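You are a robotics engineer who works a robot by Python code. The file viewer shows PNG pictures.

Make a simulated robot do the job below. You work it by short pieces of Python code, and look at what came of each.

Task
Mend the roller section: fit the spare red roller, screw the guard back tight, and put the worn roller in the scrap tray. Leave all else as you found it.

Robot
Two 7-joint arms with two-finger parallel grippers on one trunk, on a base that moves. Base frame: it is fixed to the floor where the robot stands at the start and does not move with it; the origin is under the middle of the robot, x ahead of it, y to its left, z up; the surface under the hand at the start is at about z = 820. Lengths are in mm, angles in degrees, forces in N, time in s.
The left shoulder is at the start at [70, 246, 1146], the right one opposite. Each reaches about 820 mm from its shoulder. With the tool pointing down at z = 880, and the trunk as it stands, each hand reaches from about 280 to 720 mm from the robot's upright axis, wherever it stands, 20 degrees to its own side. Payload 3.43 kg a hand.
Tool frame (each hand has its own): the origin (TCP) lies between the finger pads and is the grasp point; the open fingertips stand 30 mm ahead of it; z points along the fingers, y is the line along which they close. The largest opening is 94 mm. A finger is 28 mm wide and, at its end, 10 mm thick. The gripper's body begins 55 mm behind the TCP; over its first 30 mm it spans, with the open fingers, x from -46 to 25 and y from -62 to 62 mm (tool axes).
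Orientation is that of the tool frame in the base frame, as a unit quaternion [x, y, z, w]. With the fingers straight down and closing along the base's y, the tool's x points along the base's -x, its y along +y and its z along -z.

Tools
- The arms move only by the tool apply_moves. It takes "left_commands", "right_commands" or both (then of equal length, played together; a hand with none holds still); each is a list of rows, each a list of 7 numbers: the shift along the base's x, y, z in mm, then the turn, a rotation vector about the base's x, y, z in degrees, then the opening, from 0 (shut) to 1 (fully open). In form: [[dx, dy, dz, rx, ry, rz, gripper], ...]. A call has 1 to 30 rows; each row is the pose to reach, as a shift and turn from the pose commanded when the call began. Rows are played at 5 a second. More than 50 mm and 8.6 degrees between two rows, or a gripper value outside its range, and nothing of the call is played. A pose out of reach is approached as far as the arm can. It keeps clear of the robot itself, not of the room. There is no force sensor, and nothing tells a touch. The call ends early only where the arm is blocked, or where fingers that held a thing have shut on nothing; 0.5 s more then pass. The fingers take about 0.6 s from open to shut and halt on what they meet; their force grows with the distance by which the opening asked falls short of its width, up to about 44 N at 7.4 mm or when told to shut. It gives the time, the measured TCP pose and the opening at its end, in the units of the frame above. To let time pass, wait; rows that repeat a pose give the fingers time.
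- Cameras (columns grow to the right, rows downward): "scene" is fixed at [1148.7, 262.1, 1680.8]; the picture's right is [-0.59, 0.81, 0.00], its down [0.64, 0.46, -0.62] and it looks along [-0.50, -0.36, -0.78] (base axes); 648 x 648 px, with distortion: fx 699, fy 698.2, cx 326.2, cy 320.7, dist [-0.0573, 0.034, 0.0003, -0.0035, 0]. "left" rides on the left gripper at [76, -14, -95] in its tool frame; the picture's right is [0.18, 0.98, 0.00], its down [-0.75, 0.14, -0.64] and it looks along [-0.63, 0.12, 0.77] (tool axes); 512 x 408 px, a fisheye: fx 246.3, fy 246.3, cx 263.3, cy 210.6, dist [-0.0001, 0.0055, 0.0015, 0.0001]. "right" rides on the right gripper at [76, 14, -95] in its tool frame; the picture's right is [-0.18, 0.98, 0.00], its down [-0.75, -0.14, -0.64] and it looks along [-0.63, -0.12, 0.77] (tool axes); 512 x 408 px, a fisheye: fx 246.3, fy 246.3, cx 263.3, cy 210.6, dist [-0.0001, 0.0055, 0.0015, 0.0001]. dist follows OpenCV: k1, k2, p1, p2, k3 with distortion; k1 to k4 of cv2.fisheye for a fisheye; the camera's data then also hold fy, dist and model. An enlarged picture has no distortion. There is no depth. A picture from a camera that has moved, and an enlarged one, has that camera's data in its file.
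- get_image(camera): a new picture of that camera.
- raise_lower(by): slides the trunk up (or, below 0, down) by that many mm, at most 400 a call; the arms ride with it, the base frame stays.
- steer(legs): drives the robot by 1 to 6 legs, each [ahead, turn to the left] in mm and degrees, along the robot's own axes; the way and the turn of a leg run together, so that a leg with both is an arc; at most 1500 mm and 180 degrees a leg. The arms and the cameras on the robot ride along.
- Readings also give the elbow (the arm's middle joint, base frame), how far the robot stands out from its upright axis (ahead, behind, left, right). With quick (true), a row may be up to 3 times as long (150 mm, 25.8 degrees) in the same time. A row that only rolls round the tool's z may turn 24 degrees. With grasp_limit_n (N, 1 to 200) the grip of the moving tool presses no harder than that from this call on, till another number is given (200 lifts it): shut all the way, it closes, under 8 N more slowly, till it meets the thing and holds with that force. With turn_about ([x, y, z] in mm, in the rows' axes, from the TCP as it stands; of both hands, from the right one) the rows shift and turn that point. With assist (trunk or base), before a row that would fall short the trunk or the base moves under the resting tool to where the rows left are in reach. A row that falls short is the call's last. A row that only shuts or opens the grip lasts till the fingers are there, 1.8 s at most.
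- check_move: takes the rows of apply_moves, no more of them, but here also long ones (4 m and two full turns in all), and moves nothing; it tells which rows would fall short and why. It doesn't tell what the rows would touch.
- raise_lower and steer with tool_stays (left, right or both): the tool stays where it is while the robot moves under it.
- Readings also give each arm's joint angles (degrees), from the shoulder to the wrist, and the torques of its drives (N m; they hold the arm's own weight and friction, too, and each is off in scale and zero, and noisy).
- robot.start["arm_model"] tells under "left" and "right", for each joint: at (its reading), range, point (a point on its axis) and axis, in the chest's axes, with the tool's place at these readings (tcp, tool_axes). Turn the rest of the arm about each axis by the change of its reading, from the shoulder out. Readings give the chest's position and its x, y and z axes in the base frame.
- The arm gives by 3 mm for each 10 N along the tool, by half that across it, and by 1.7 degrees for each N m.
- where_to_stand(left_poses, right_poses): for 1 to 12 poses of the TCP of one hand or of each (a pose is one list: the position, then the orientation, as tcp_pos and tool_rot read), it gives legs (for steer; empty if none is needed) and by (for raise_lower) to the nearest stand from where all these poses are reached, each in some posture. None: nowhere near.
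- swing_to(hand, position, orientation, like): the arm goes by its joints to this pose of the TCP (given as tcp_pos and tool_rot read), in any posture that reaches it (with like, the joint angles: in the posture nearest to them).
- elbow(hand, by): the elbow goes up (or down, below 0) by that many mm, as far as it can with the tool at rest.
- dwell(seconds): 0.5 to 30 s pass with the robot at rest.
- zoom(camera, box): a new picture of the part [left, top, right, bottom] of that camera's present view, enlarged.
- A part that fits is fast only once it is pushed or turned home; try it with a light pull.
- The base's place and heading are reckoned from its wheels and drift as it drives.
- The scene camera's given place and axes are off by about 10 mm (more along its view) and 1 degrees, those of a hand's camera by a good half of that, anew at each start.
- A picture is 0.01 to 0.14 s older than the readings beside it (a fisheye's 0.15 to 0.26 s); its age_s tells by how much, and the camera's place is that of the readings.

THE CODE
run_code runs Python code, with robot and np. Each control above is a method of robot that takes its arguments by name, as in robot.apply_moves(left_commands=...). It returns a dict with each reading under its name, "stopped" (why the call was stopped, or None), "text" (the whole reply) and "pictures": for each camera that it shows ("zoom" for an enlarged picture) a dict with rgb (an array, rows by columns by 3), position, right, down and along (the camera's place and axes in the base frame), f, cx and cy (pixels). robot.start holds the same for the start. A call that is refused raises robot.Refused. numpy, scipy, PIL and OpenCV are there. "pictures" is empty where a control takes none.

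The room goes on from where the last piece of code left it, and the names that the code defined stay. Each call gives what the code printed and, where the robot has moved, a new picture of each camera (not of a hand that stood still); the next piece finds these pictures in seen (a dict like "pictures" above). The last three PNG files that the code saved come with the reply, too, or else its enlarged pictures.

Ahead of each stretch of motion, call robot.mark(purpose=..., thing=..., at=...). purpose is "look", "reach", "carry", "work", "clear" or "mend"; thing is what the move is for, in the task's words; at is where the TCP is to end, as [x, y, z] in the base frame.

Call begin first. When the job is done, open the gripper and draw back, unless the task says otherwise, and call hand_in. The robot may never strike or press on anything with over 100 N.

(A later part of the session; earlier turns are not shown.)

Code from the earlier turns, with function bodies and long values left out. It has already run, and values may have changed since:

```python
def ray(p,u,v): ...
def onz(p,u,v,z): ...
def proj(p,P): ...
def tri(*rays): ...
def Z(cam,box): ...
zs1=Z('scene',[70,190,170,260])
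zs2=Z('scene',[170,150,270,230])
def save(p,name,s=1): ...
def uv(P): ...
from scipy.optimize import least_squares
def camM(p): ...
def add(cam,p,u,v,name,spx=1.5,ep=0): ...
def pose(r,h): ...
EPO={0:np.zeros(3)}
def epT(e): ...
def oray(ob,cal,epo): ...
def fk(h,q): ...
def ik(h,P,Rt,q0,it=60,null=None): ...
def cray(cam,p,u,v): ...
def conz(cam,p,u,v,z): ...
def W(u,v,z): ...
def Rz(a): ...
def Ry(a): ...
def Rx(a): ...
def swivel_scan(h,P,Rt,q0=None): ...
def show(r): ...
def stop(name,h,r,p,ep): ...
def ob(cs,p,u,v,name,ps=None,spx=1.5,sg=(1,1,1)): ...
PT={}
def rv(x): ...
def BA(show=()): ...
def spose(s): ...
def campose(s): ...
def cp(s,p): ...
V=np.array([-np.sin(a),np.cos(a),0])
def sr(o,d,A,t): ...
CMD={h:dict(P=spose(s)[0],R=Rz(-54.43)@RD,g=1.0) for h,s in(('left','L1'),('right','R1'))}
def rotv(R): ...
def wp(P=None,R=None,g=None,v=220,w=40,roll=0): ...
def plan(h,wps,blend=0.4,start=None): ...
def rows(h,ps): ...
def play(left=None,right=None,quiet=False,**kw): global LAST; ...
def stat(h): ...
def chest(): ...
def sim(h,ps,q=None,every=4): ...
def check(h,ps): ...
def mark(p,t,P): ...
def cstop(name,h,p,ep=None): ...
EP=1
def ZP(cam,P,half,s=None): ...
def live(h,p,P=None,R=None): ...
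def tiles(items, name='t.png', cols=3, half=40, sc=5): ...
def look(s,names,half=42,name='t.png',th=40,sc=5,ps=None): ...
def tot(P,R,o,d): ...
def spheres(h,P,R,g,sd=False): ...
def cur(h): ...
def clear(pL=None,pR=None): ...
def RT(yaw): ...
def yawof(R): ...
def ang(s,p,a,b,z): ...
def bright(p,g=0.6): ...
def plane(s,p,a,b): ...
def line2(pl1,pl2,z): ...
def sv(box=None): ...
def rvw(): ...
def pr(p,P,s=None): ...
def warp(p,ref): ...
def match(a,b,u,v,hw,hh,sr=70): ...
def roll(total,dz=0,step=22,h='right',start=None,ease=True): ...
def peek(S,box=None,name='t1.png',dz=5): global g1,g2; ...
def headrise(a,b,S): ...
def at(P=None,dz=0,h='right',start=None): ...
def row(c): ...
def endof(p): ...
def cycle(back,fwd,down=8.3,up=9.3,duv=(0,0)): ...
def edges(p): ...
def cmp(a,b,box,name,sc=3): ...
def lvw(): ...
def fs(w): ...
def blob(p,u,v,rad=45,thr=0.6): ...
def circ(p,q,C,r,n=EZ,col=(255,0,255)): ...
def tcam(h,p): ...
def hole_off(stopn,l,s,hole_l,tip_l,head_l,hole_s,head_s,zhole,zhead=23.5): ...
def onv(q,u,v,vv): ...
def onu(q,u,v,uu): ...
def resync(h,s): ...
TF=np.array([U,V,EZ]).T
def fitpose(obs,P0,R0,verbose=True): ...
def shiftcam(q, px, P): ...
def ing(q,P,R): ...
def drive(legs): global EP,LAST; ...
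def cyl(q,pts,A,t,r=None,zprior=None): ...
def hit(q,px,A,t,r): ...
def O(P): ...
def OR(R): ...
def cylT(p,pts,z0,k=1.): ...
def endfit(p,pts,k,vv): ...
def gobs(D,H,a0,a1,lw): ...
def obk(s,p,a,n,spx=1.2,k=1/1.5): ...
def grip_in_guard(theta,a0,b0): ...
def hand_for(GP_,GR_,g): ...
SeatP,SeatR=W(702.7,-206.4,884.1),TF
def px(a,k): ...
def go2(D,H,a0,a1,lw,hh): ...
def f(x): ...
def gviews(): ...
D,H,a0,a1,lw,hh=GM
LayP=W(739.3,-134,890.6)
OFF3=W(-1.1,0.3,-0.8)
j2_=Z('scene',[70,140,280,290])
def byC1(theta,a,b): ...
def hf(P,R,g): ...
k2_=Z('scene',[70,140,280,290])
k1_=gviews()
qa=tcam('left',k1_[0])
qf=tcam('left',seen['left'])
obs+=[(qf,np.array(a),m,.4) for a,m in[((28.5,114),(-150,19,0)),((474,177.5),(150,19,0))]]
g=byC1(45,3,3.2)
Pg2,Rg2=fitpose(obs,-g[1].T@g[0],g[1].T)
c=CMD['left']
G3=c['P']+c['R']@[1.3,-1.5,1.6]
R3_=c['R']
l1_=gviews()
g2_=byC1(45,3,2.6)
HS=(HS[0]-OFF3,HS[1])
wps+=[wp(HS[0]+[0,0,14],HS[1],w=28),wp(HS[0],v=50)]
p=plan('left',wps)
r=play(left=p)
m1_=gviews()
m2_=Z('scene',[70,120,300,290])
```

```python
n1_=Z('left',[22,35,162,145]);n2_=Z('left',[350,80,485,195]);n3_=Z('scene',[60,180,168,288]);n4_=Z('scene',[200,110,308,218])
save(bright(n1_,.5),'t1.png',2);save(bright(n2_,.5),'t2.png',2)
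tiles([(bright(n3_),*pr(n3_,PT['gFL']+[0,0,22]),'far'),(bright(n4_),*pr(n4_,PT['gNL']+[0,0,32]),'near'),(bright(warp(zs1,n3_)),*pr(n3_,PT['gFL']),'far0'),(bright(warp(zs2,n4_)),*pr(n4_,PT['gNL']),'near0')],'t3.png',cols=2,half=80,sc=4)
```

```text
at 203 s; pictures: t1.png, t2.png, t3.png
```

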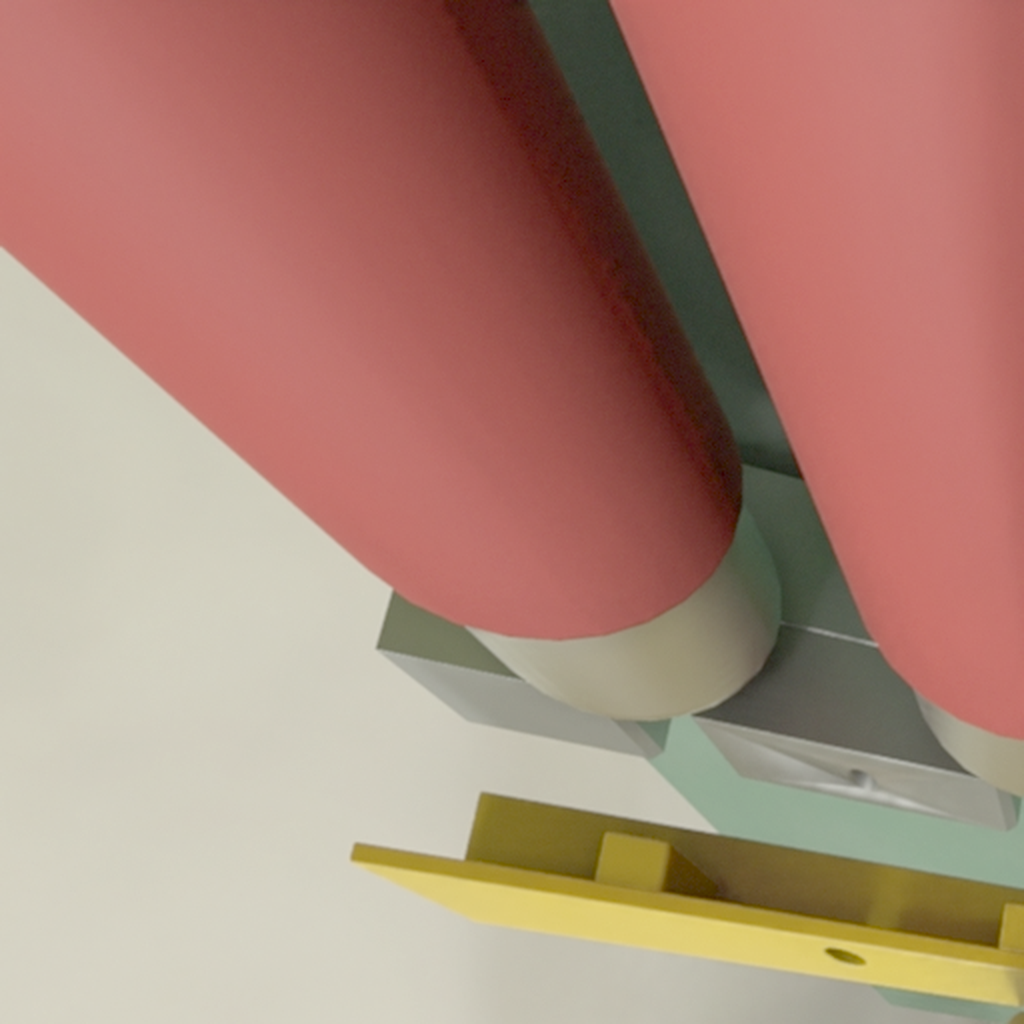

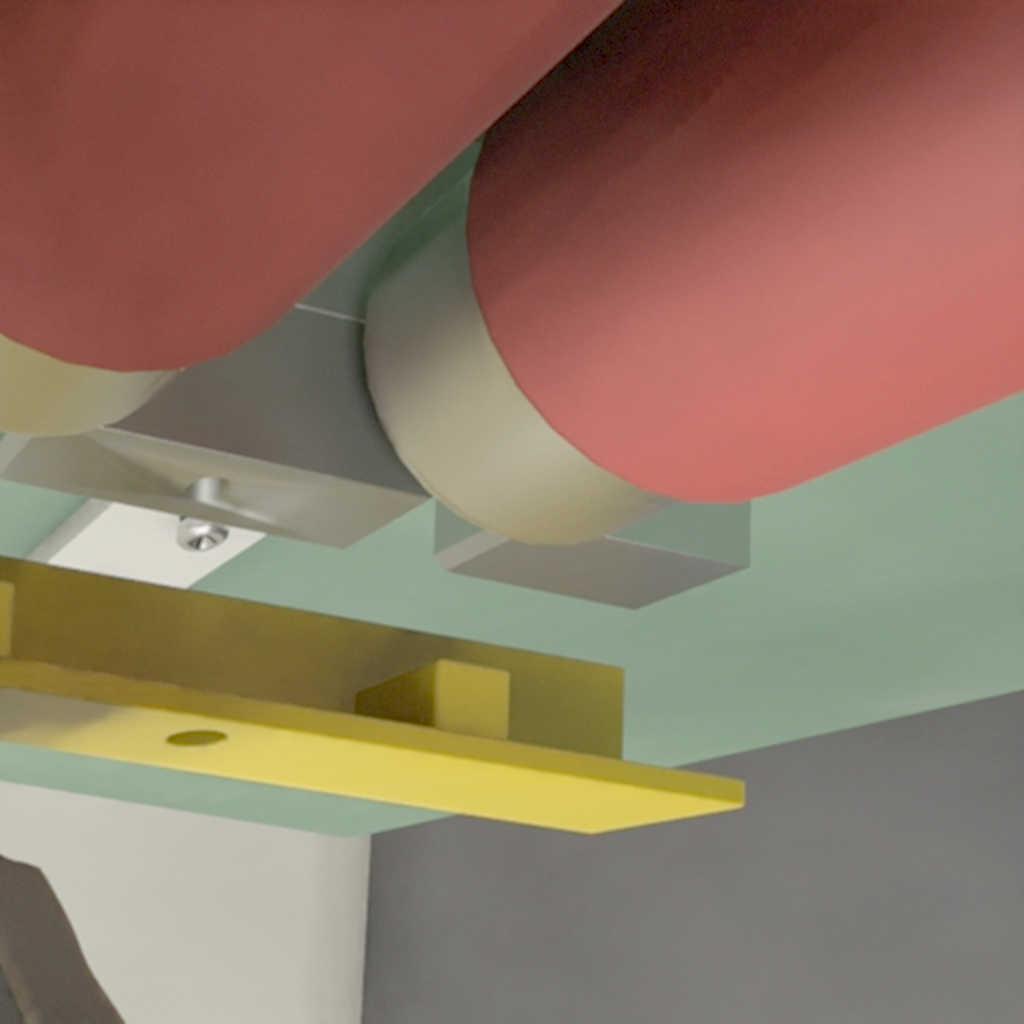

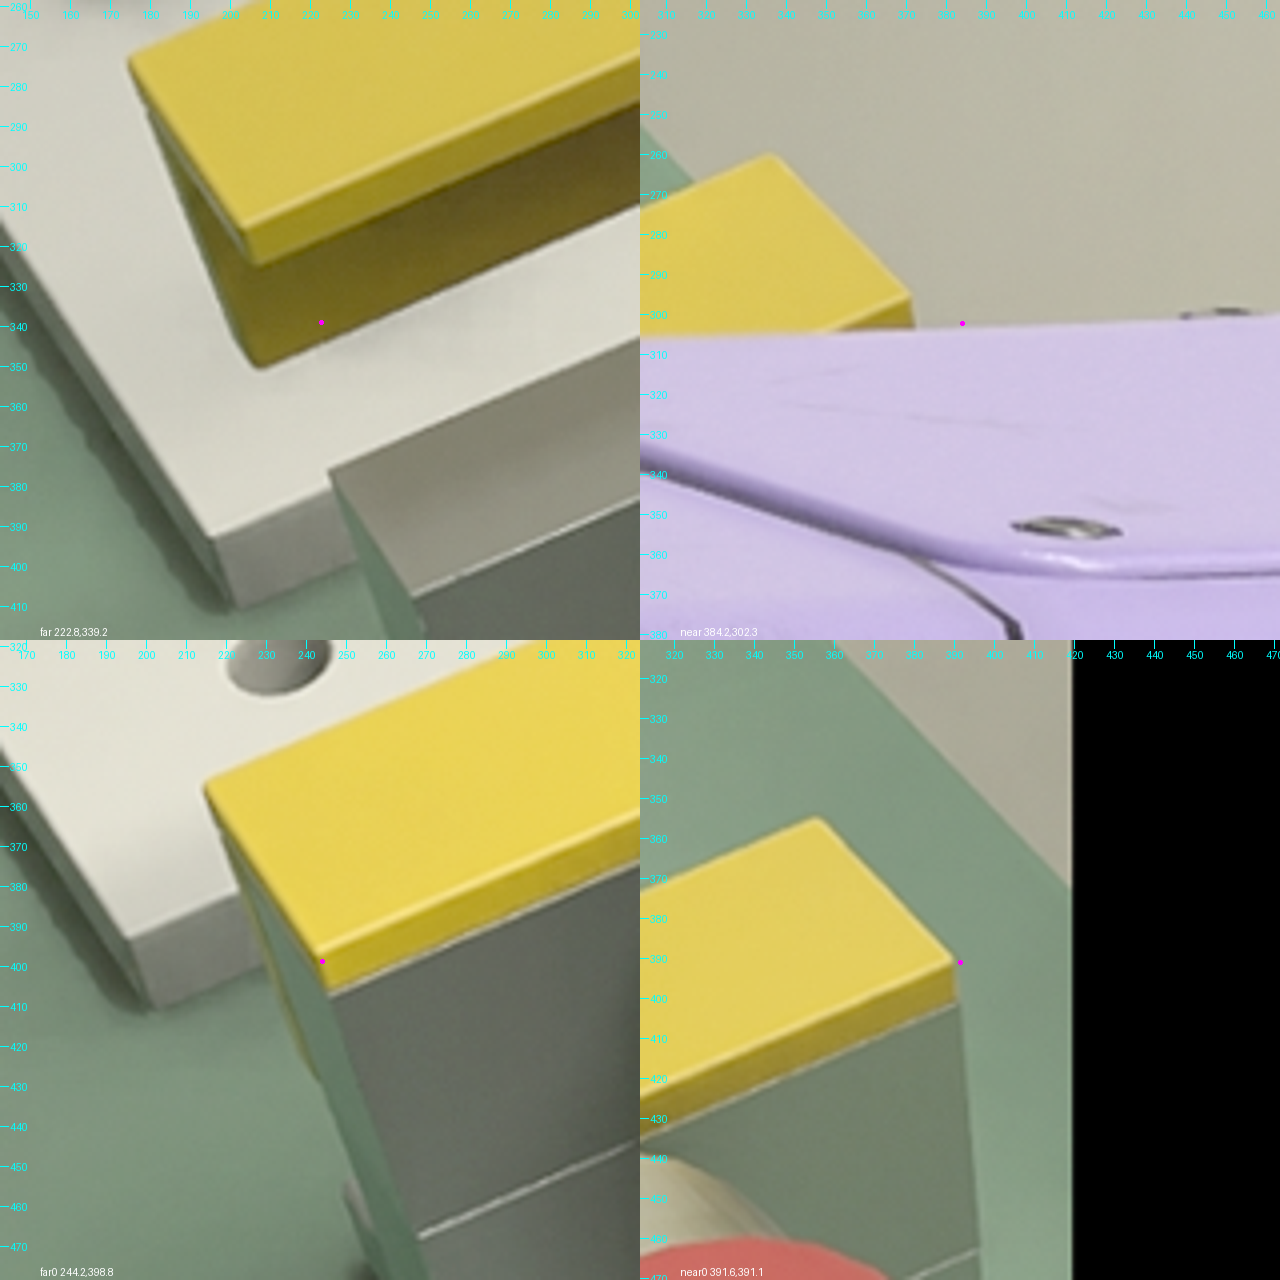

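```python
qs3,qs4=cp(None,n3_),cp(None,n4_)
seatobs=[(qs3,(213.7,354.5),(150,0,0)),(qs3,(242.3,396.5),(150,19,0)),(qs4,(355.7,354.3),(-150,0,0)),(qs4,(390.3,390),(-150,19,0)),(qs3,(224,375.7),(150,5,-3.2)),(qs3,(245.3,407.5),(150,19,-3.2))]
def f(x):
    R=Rz(x[2])@TF;P=W(x[0],x[1],883.6)
    return np.concatenate([proj(q,P+R@np.array(m,float))-a for q,a,m in seatobs])
o=least_squares(f,[702.7,-206.4,0]);print(o.x,o.fun.round(1));SeatP=W(o.x[0],o.x[1],883.6);SeatR=Rz(o.x[2])@TF
GL=[(n1_,px(a,.5),m) for a,m in[((356,843),(-150,19,-3)),((350,860),(-150,19,0)),((478,922),(-150,0,0)),((482,792),(-150,3,-D)),((606,832),(-108-lw,a1,-3-H)),((670,842),(-108+lw,a1,-3-H)),((845,956),(-72,12,0))]]
GL+=[(n2_,px(a,.5),m) for a,m in[((745,781),(150,19,-3)),((745,805),(150,19,0)),((593,834),(150,0,0)),((624,668),(150,3,-D)),((437,659),(108-lw,a1,-3-H)),((510,671),(108+lw,a1,-3-H)),((197,738),(72,12,0))]]
GL+=[(m1_[0],px(a,.5),m) for a,m in[((209,322),(-36-lw,a1,-3-H)),((299,336),(-36+lw,a1,-3-H)),((771,420),(36-lw,a1,-3-H)),((852,433),(36+lw,a1,-3-H))]]
def guardfit(stopn,RLo,GSo):
    P,R=spose(stopn);g=g2_;G0=(P-R@g[1].T@g[0],R@g[1].T)
    def f(x):
        Ph=P+x[:3];Rh=rv(x[3:6])@R;Pq=G0[0]+x[6:9];Rq=rv(x[9:])@G0[1]
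        r=[(proj(tcam('left',p),Rh.T@(Pq+Rq@np.array(m,float)-Ph))-a)/1. for p,a,m in GL]
        r+=[(proj(tcam('left',p),Rh.T@(SeatP+SeatR@np.array(m,float)-Ph))-a)/1. for p,a,m in RLo]
        r+=[(proj(q,Pq+Rq@np.array(m,float))-a)/.6 for q,a,m in GSo]+[x[:3]/1.5,x[3:6]/.4]
        return np.concatenate(r),Pq,Rq
    o=least_squares(lambda x:f(x)[0],np.zeros(12),loss='soft_l1');e,Pq,Rq=f(o.x);print(o.x,e.round(1))
    print('guard rel. seat',SeatR.T@(Pq-SeatP),rotv(SeatR.T@Rq),'ends',[SeatR.T@(Pq+Rq@[l,12,0]-SeatP)-[l,12,0] for l in(-150,150)]);return Pq,Rq
RLo=[(n1_,px((377,649),.5),(-150,19,-3.2)),(n1_,px((471,722),.5),(-150,5,-3.2)),(n2_,px((750,566),.5),(150,19,-3.2)),(n2_,px((636,609),.5),(150,5,-3.2)),
 (m1_[0],px((340,228),.5),(-27.7,5,-3.2)),(m1_[0],px((723,306),.5),(27.7,5,-3.2)),(m1_[0],px((755,243),.5),(27.7,19,-3.2)),(m1_[0],px((213,202),.5),(-44.3,5,-3.2)),(n2_,px((343,548),.5),(99.7,5,-3.2))]
Pq,Rq=guardfit('L31',RLo,[(qs3,(173.8,273.3),(150,0,0)),(qs3,(203,315.7),(150,19,0)),(qs4,(336.3,259.5),(-150,0,0)),(qs4,(371.3,295.3),(-150,19,0))])
```

```text
[ 702.99 -207.18   -0.24] [ 0.2  0.3  0.3  1.3 -0.5  0.6 -1.   0.8  0.5 -1.2  0.4 -1.2]
[ 2.57 -2.45 -0.16 -0.22  0.27 -0.37  1.98 -2.23 -0.04  1.68  0.27 -0.72] [-1.  -0.5  0.2 -0.7 -0.7 -2.8  0.2  0.3  1.4  0.6  0.6  1.1  1.  -1.1  1.1  0.3  0.6 -1.1  0.3 -3.9 -0.1  0.5  0.3  0.4 -2.   0.4 -1.1 -2.3  0.6  0.1 -0.5
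  0.8  0.7  0.7 -1.9  0.9  0.3 -0.4 -0.6 -0.9  0.3 -0.5 -0.6 -0.6 -1.7  0.1 -0.6  0.7  3.2  0.3  0.1  0.4  0.1 -0.1  0.5  0.7 -0.6 -0.4  0.7  1.   0.1 -1.3
  1.7 -1.6 -0.1 -0.5  0.7 -0.9]
guard rel. seat [ 2.25 -1.48 31.9 ] [1.54 0.8  0.05] ends [array([ 2.25, -1.66, 34.32]), array([ 2.22, -1.31, 30.13])]
at 203 s; pictures: none, as the robot has not moved
```

```python
def moveguard(Pq,Rq,off):
    c=CMD['left'];Re,te=epT(EPO[EP]);Ph=Re@c['P']+te;Rh=Re@c['R'];dR=SeatR@Rq.T
    return O(SeatP+SeatR@np.array(off,float)+dR@(Ph-Pq)),OR(dR@Rh)
A=moveguard(Pq,Rq,[0,-.8,24]);B=moveguard(Pq,Rq,[0,0,4])
r=play(left=plan('left',[wp(*A,v=25,w=5),wp(*B,v=22)]))
n1b=Z('left',[22,35,162,145]);n2b=Z('left',[350,80,485,195]);n0b=Z('left',[150,80,380,220]);n3b=Z('scene',[60,180,168,288]);n4b=Z('scene',[200,110,308,218]);cstop('L32','left',n1b)
print(match(n1_,n1b,300,430,40,20,15),match(m1_[0],n0b,128,185,35,30,15))
tiles([(bright(n1b,.5),240,420,'n'),(bright(n2b,.5),330,375,'f'),(bright(n3b),*pr(n3_,PT['gFL']),'far'),(bright(n4b),*pr(n4_,PT['gNL']),'near')],'t3.png',cols=2,half=85,sc=4);save(bright(n0b,.5),'t1.png',2)
```

```text
left t 205.6 uv [ 704.39 -192.74  922.97] err [-0.1   1.67 -0.67] [-0.25  0.03  0.7 ] w 59.5 
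   q [109.6, 36.8, 52.1, 133.7, -141.2, -40.2, 89.1] tau [17.94, -0.64, 8.68, -1.7, -0.48, 0.0, -0.27] elbow [ 862.  189. 1218.] chest z 1153.5
L32 meas-cmd [-0.5   0.99 -0.79] [-0.22  0.03  0.65]
(array([-15.  ,   6.93]), 0.4) (array([-15.  ,  10.88]), 0.52)
at 206 s; pictures: scene, left, t3.png, t1.png
```

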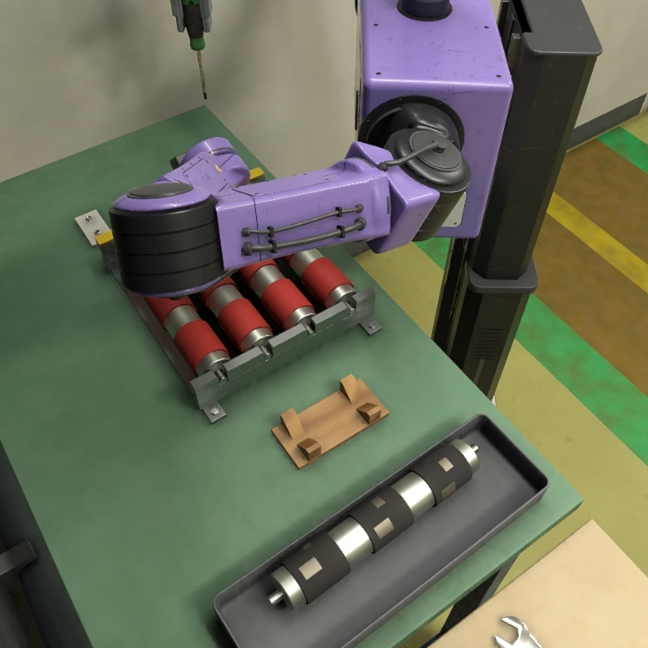

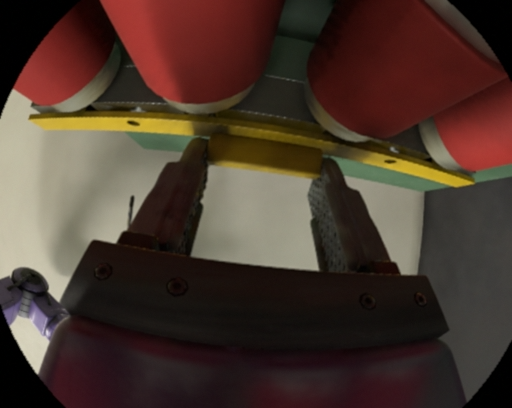

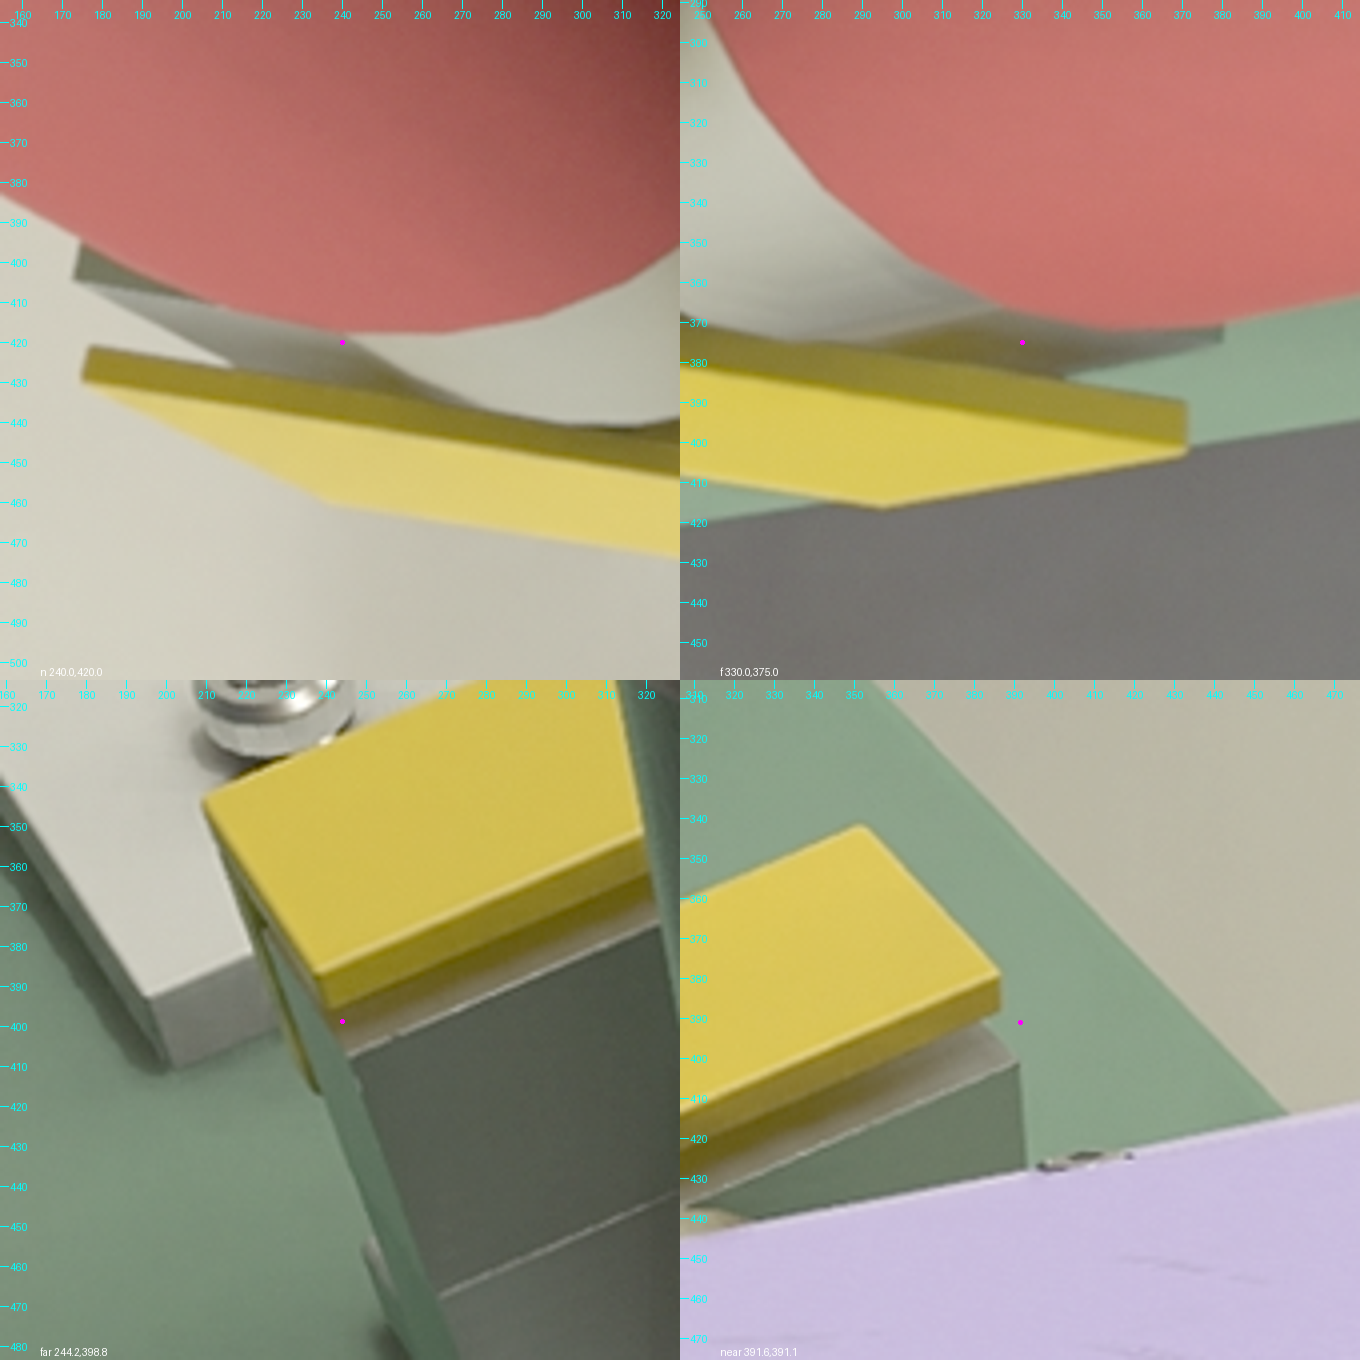

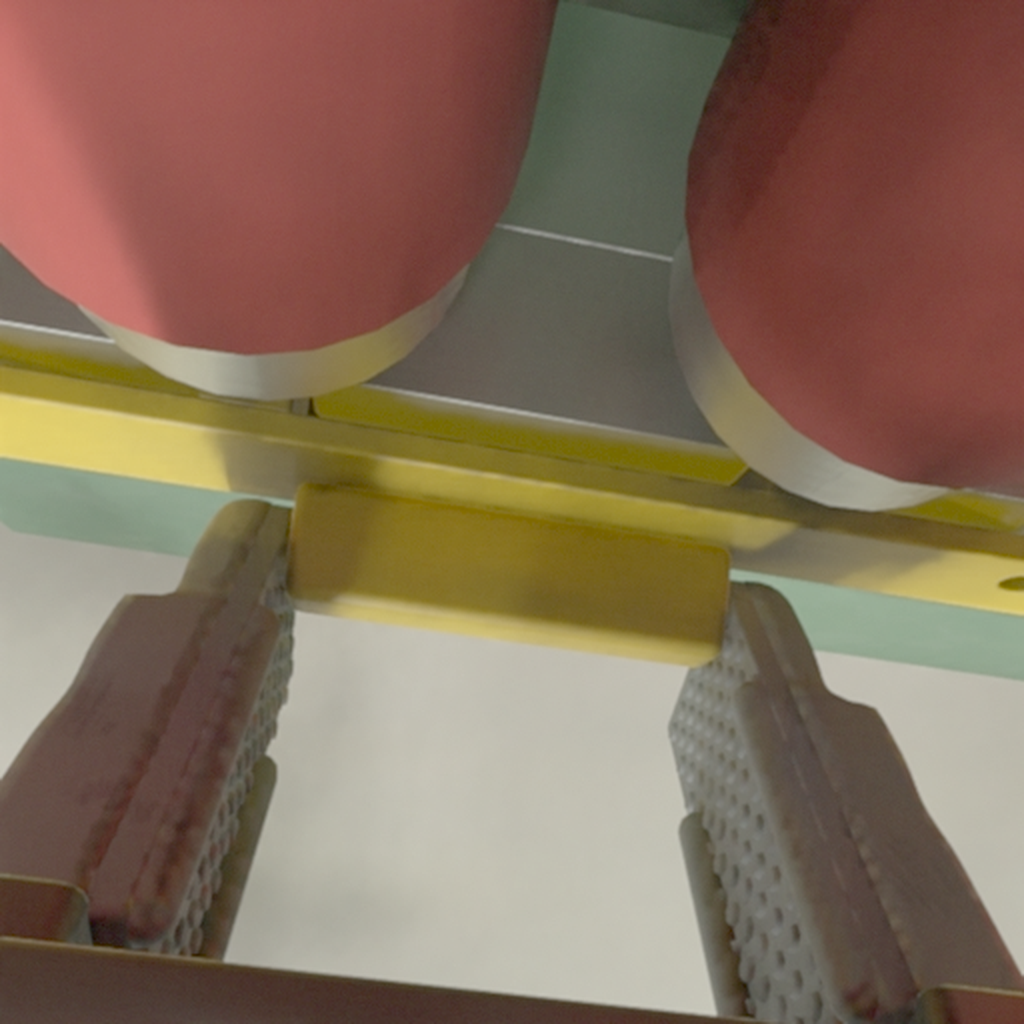

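```python
def endoff(l,pl,dl,qs,ds,stopn):
    X=SeatP+SeatR@[l,19,-3];ql=cp(stopn,pl)
    f=lambda d:np.r_[proj(ql,X+SeatR@d)-proj(ql,X)-dl,(proj(qs,X+SeatR@d)-proj(qs,X)-ds)*1.5]
    o=least_squares(f,[0,0,3.]);print(l,o.x,o.fun.round(1));return o.x
dn=endoff(-150,n1b,(4.5,16),qs4,(-3.8,-11.6),'L32');df=endoff(150,n2b,(-8.8,14.5),qs3,(-4.9,-10.4),'L32')
```

```text
-150 [ 0.7  -0.96  4.23] [-0.9 -2.2 -1.5 -1.2]
150 [-0.04 -1.53  3.11] [ 1.4 -2.6 -0.4 -2.1]
at 206 s; pictures: none, as the robot has not moved
```

```python
c=CMD['left'];B=(c['P']+W(-.5,.3,-4.4),rv(-.12*V)@c['R'])
r=play(left=plan('left',[wp(*B,v=10,w=5)]))
def seatlook():
    global n1b,n2b,n3b,n4b
    n1b=Z('left',[22,35,162,145]);n2b=Z('left',[350,80,485,195]);n3b=Z('scene',[60,180,168,288]);n4b=Z('scene',[200,110,308,218])
    out=[]
    for ref,p,q,(u,v),l in((warp(zs2,n4b),n4b,qs4,(368,376),-150),(warp(zs1,n3b),n3b,qs3,(238,378),150)):
        def yel(p):
            a=p['rgb'].astype(np.float32);y=np.clip((a[...,0]-a[...,2])*1.5,0,255).astype(np.uint8);return dict(rgb=y)
        d,sc=match(yel(ref),yel(p),u,v,32,32,20);X=SeatP+SeatR@[l,10,0];e=uv(onz(q,*(proj(q,X)+d),X[2])-X);print(l,d,sc,e);out.append(e)
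    tiles([(bright(n1b,.5),240,420,'n'),(bright(n2b,.5),330,375,'f'),(bright(n3b),*pr(n3_,PT['gFL']),'far'),(bright(n4b),*pr(n4_,PT['gNL']),'near')],'t3.png',cols=2,half=85,sc=4);return out
eN,eF=seatlook()
```

```text
left t 206.6 uv [ 703.89 -192.44  918.57] err [-0.2   0.95  0.23] [-0.39  0.14  0.5 ] w 59.5 
   q [108.6, 36.8, 52.2, 133.5, -142.2, -40.6, 89.4] tau [14.94, -1.53, 6.19, -0.98, -0.09, 0.13, -0.3] elbow [ 863.  191. 1215.] chest z 1153.7
-150 [-1.9  -3.94] 1.0 [-0.45 -1.78  0.  ]
150 [-0.95 -3.76] 0.99 [-0.35 -1.43 -0.  ]
at 207 s; pictures: scene, left, t3.png
```

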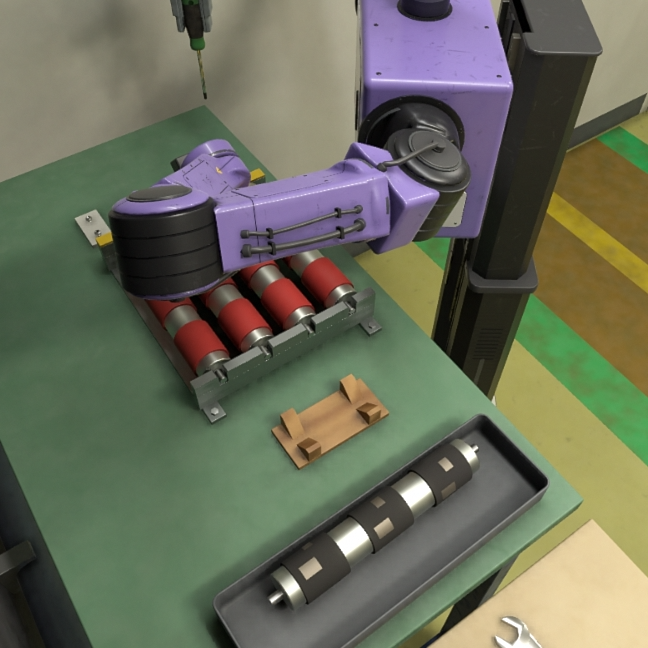

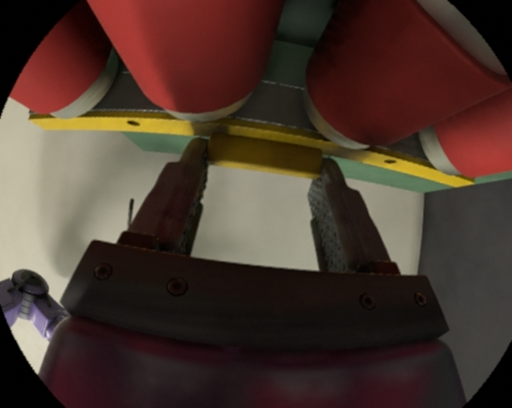

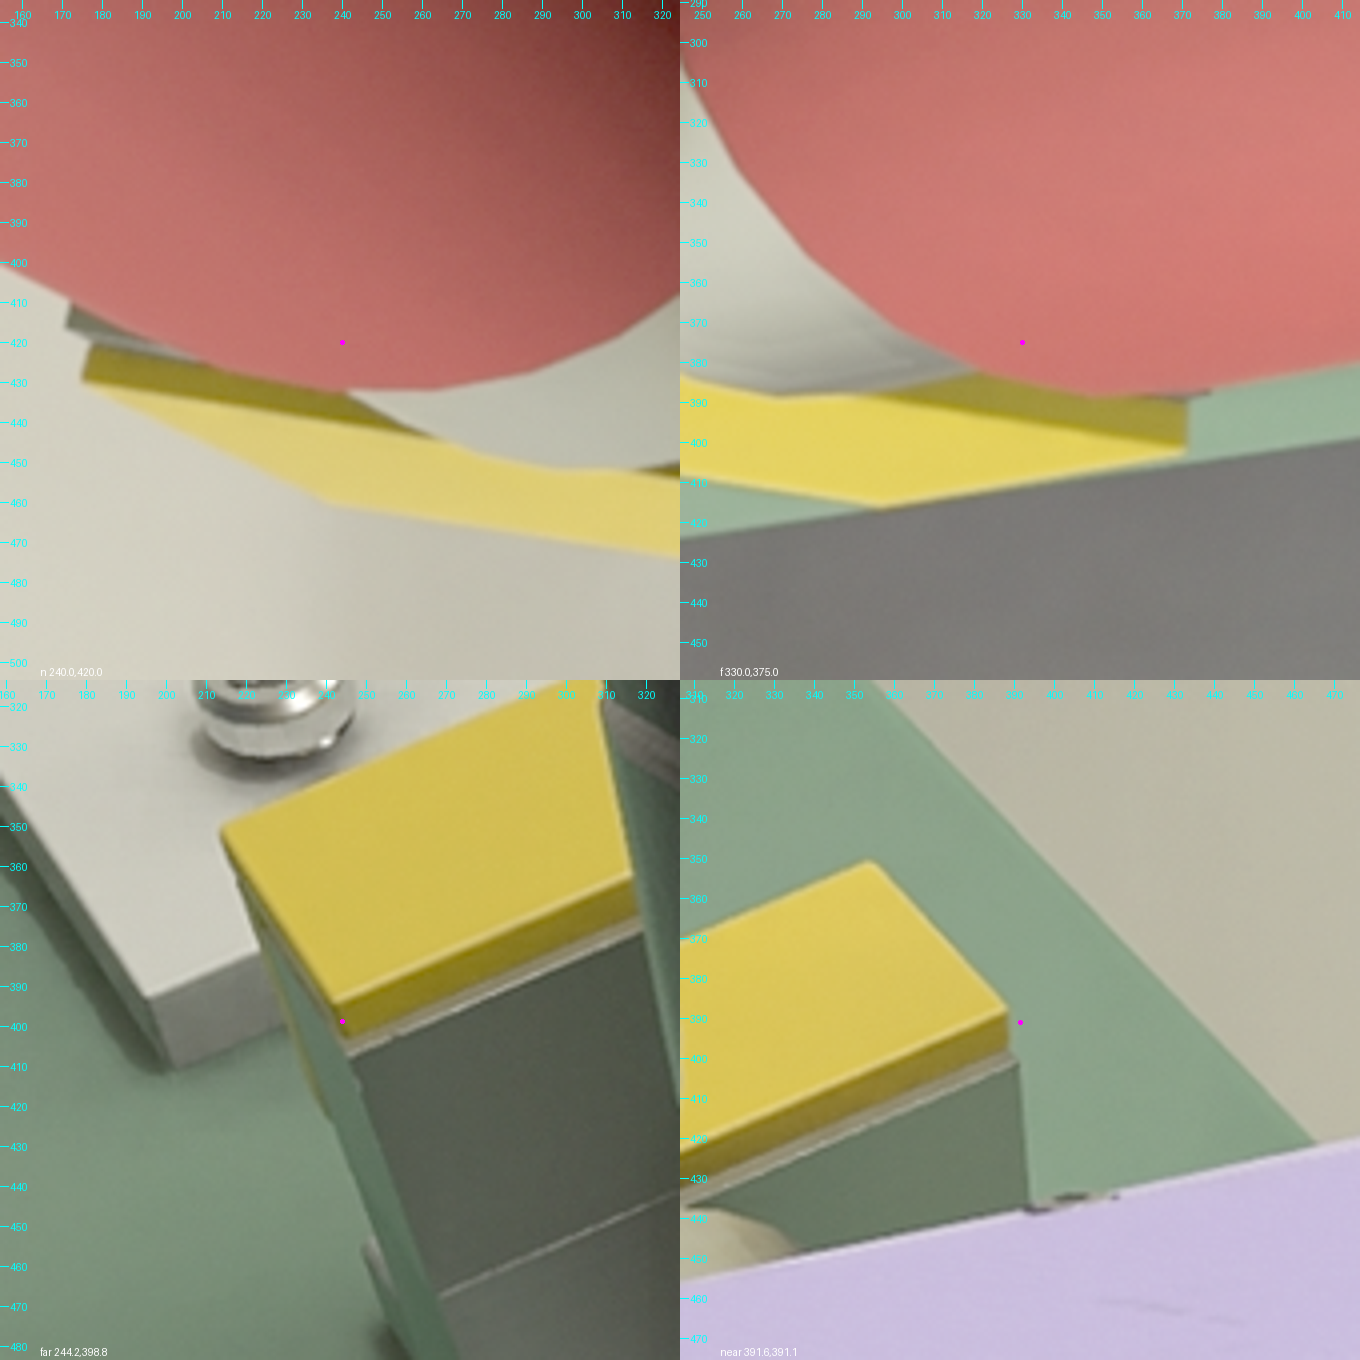

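```python
c=CMD['left'];B=(c['P']+W(.4,1.9,.2),c['R'])
r=play(left=plan('left',[wp(*B,v=6,w=5)]))
eN,eF=seatlook()
```

```text
left t 207.5 uv [ 704.29 -190.54  918.77] err [-1.45 -0.61 -1.17] [-0.39  0.14  0.5 ] w 59.5 
   q [108.6, 37.0, 52.2, 133.8, -142.3, -40.8, 89.5] tau [15.73, -1.11, 5.85, -0.74, -0.1, 0.09, -0.3] elbow [ 861.  191. 1212.] chest z 1153.5
-150 [ 1.95 -2.93] 1.0 [-1.13 -0.78  0.  ]
150 [ 3.28 -2.43] 0.99 [-1.07 -0.35  0.  ]
at 208 s; pictures: scene, t3.png
```

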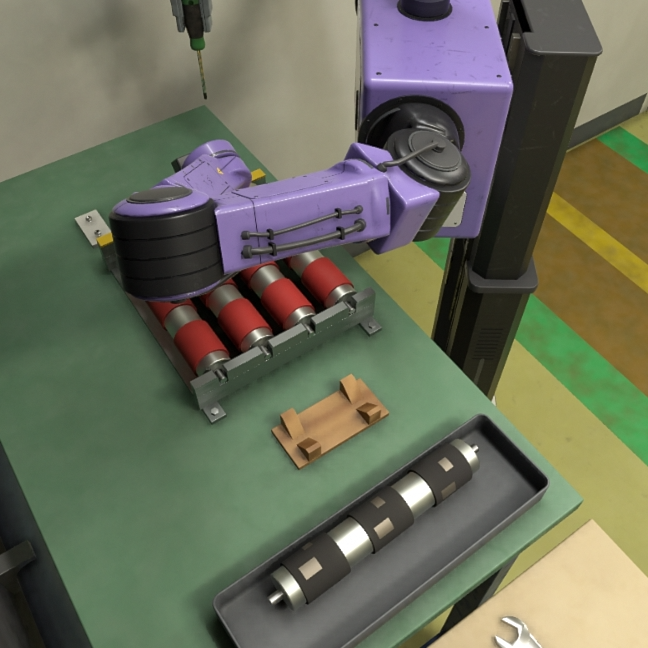

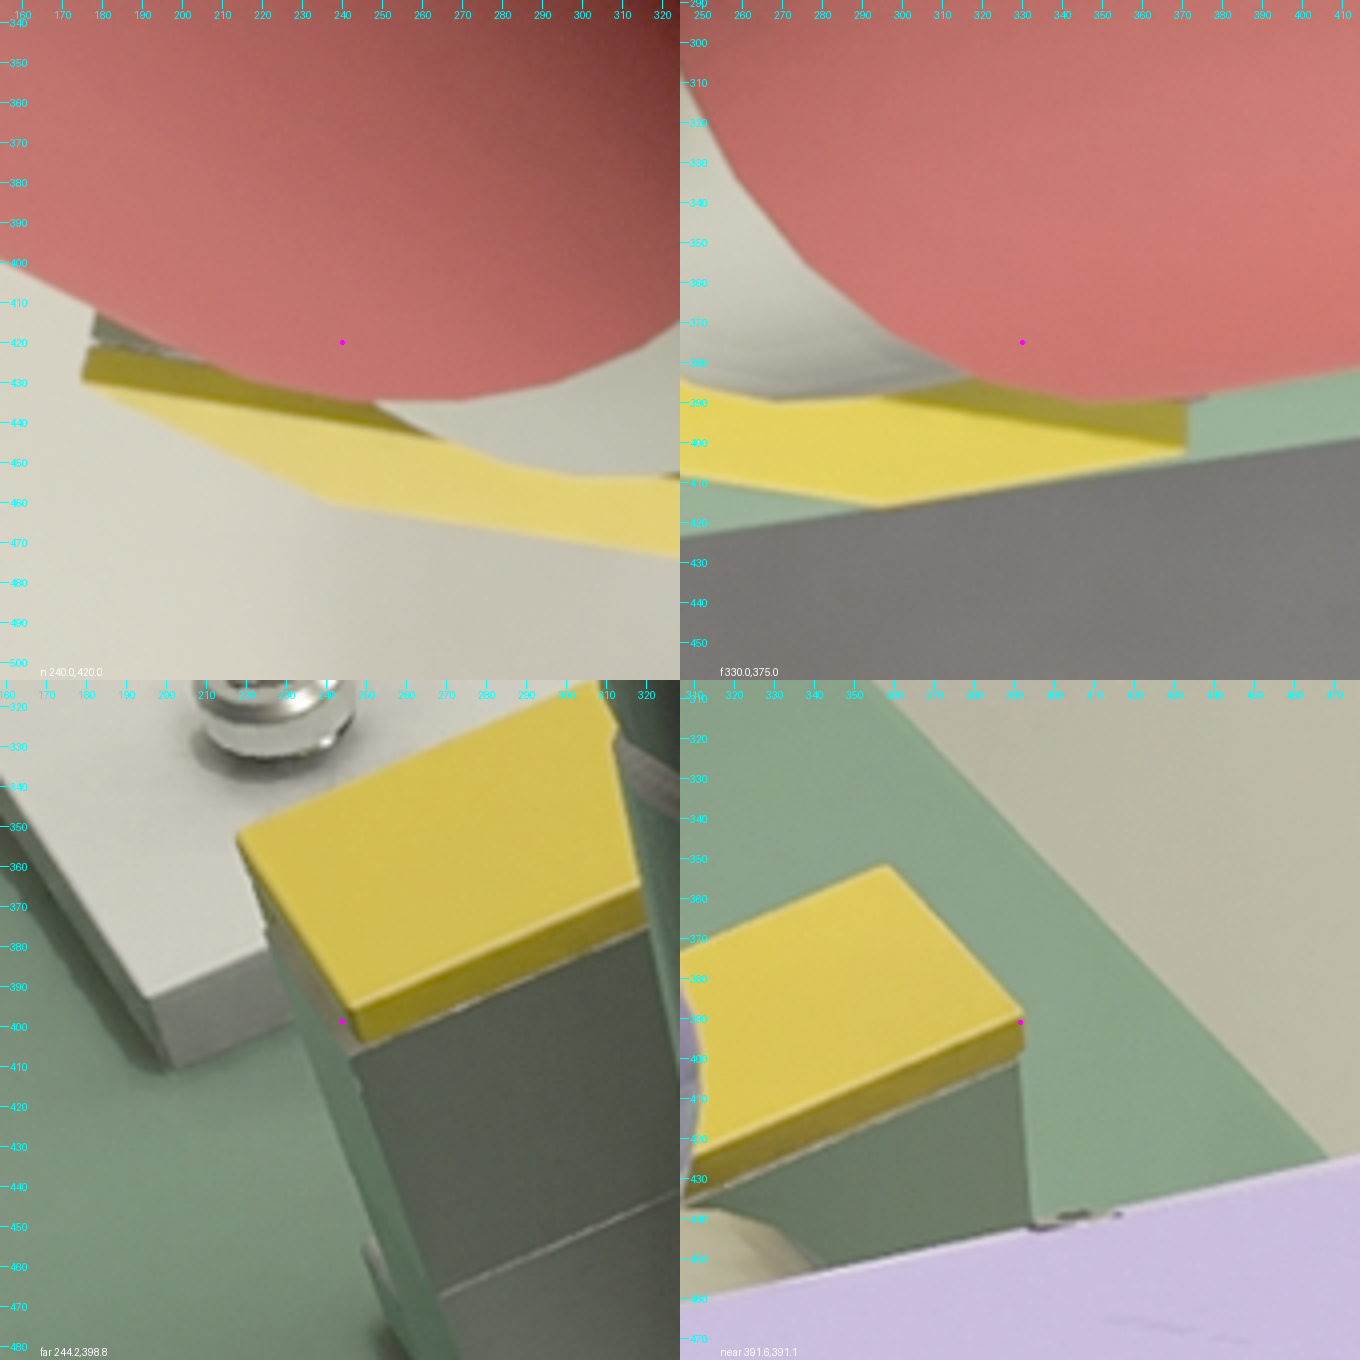

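```python
c=CMD['left'];B=(c['P']+W(1.0,.5,0),c['R'])
r=play(left=plan('left',[wp(*B,v=5,w=5)]))
eN,eF=seatlook()
```

```text
left t 208.4 uv [ 705.29 -190.04  918.77] err [-2.39 -0.66 -1.17] [-0.33  0.22  0.46] w 59.5 
   q [108.6, 37.1, 52.1, 133.8, -142.3, -40.6, 89.3] tau [17.07, -0.85, 6.18, -1.79, -0.01, -0.25, -0.17] elbow [ 862.  192. 1213.] chest z 1153.6
-150 [ 3.36 -1.42] 1.0 [-1.12  0.01  0.  ]
150 [ 3.74 -1.36] 0.99 [-1.01  0.09  0.  ]
at 208 s; pictures: scene, t3.png
```

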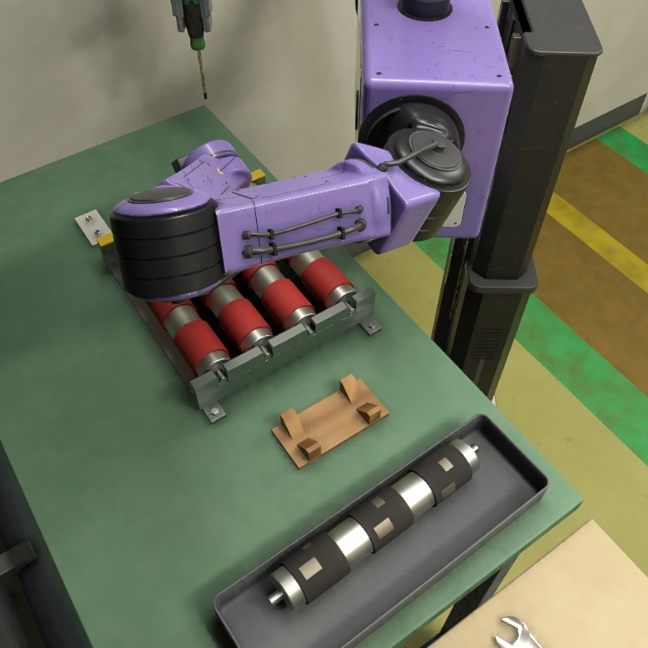

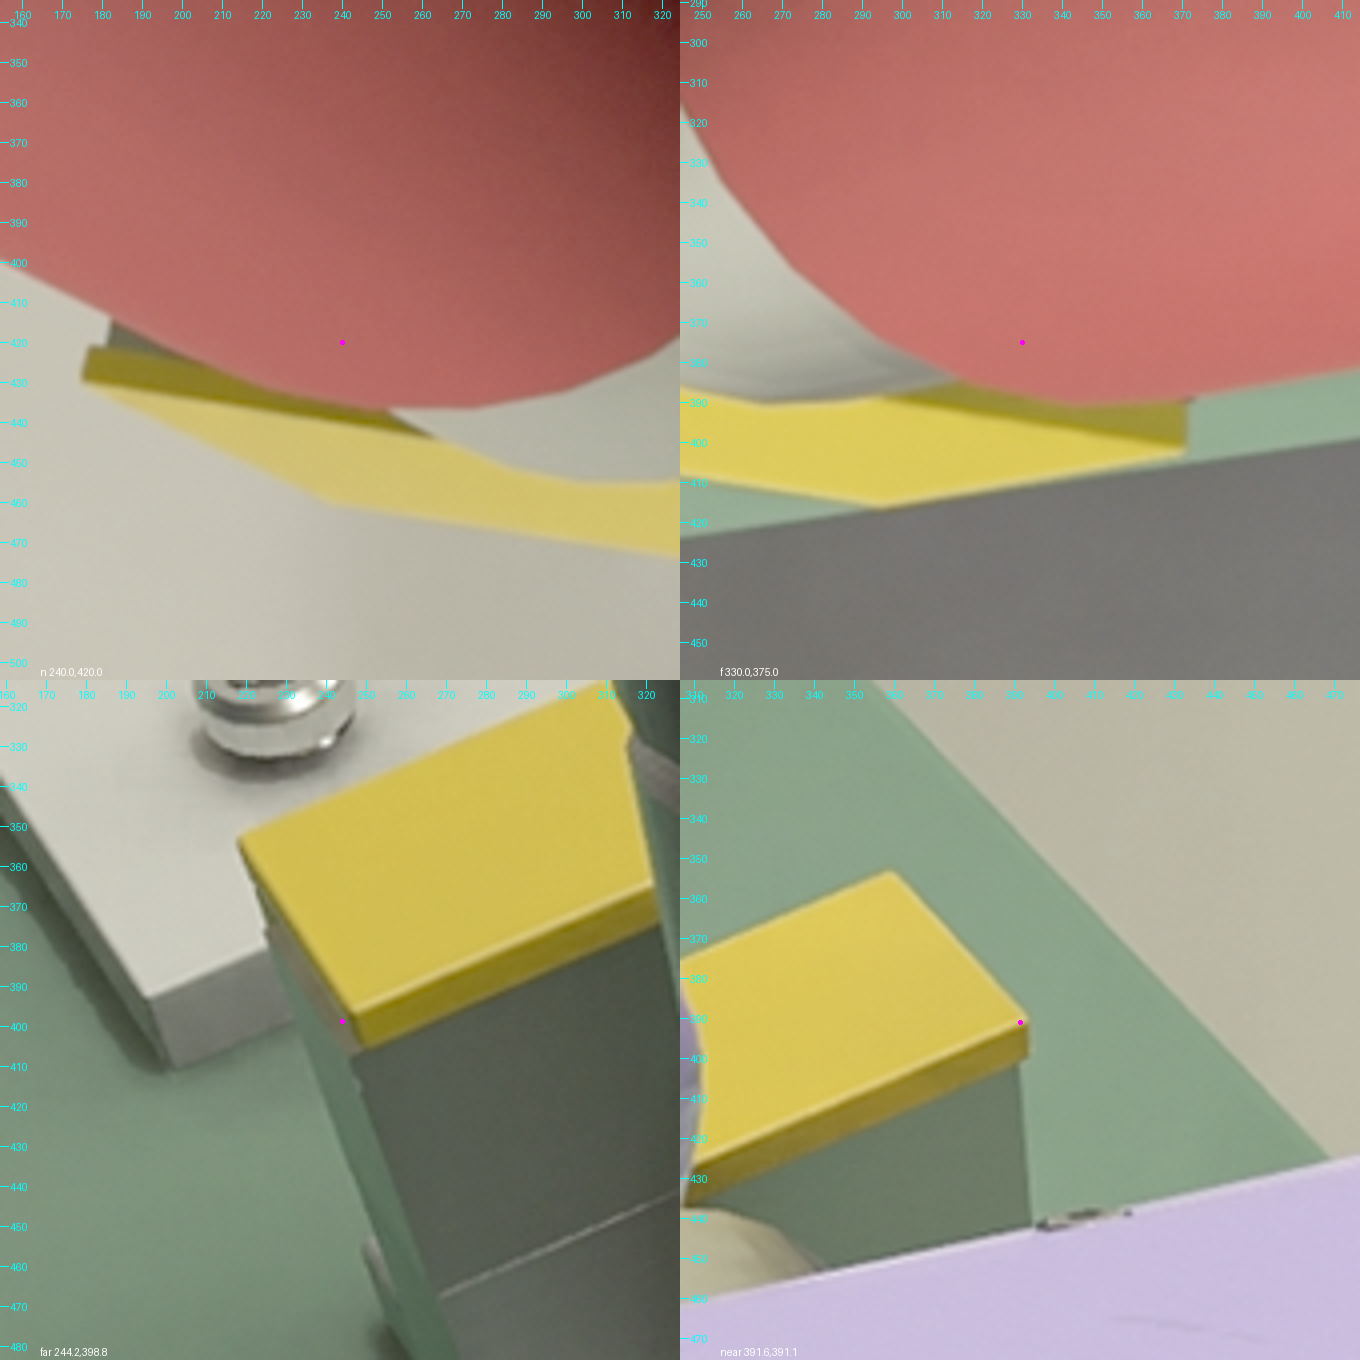

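```python
c=CMD['left'];B=(c['P']+W(1.1,-.1,0),c['R'])
r=play(left=plan('left',[wp(*B,v=5,w=5)]))
eN,eF=seatlook()
```

```text
left t 209.5 uv [ 706.39 -190.14  918.77] err [-1.94 -0.46  0.93] [-0.49  0.26  0.62] w 59.5 
   q [108.7, 37.6, 51.9, 133.8, -142.6, -40.1, 89.0] tau [15.91, -0.62, 5.63, -2.3, 0.09, -0.29, -0.21] elbow [ 865.  192. 1215.] chest z 1155.0
-150 [-1.91  1.6 ] 1.0 [0.82 0.29 0.  ]
150 [-2.85  2.1 ] 0.99 [0.93 0.3  0.  ]
at 209 s; pictures: scene, t3.png
```

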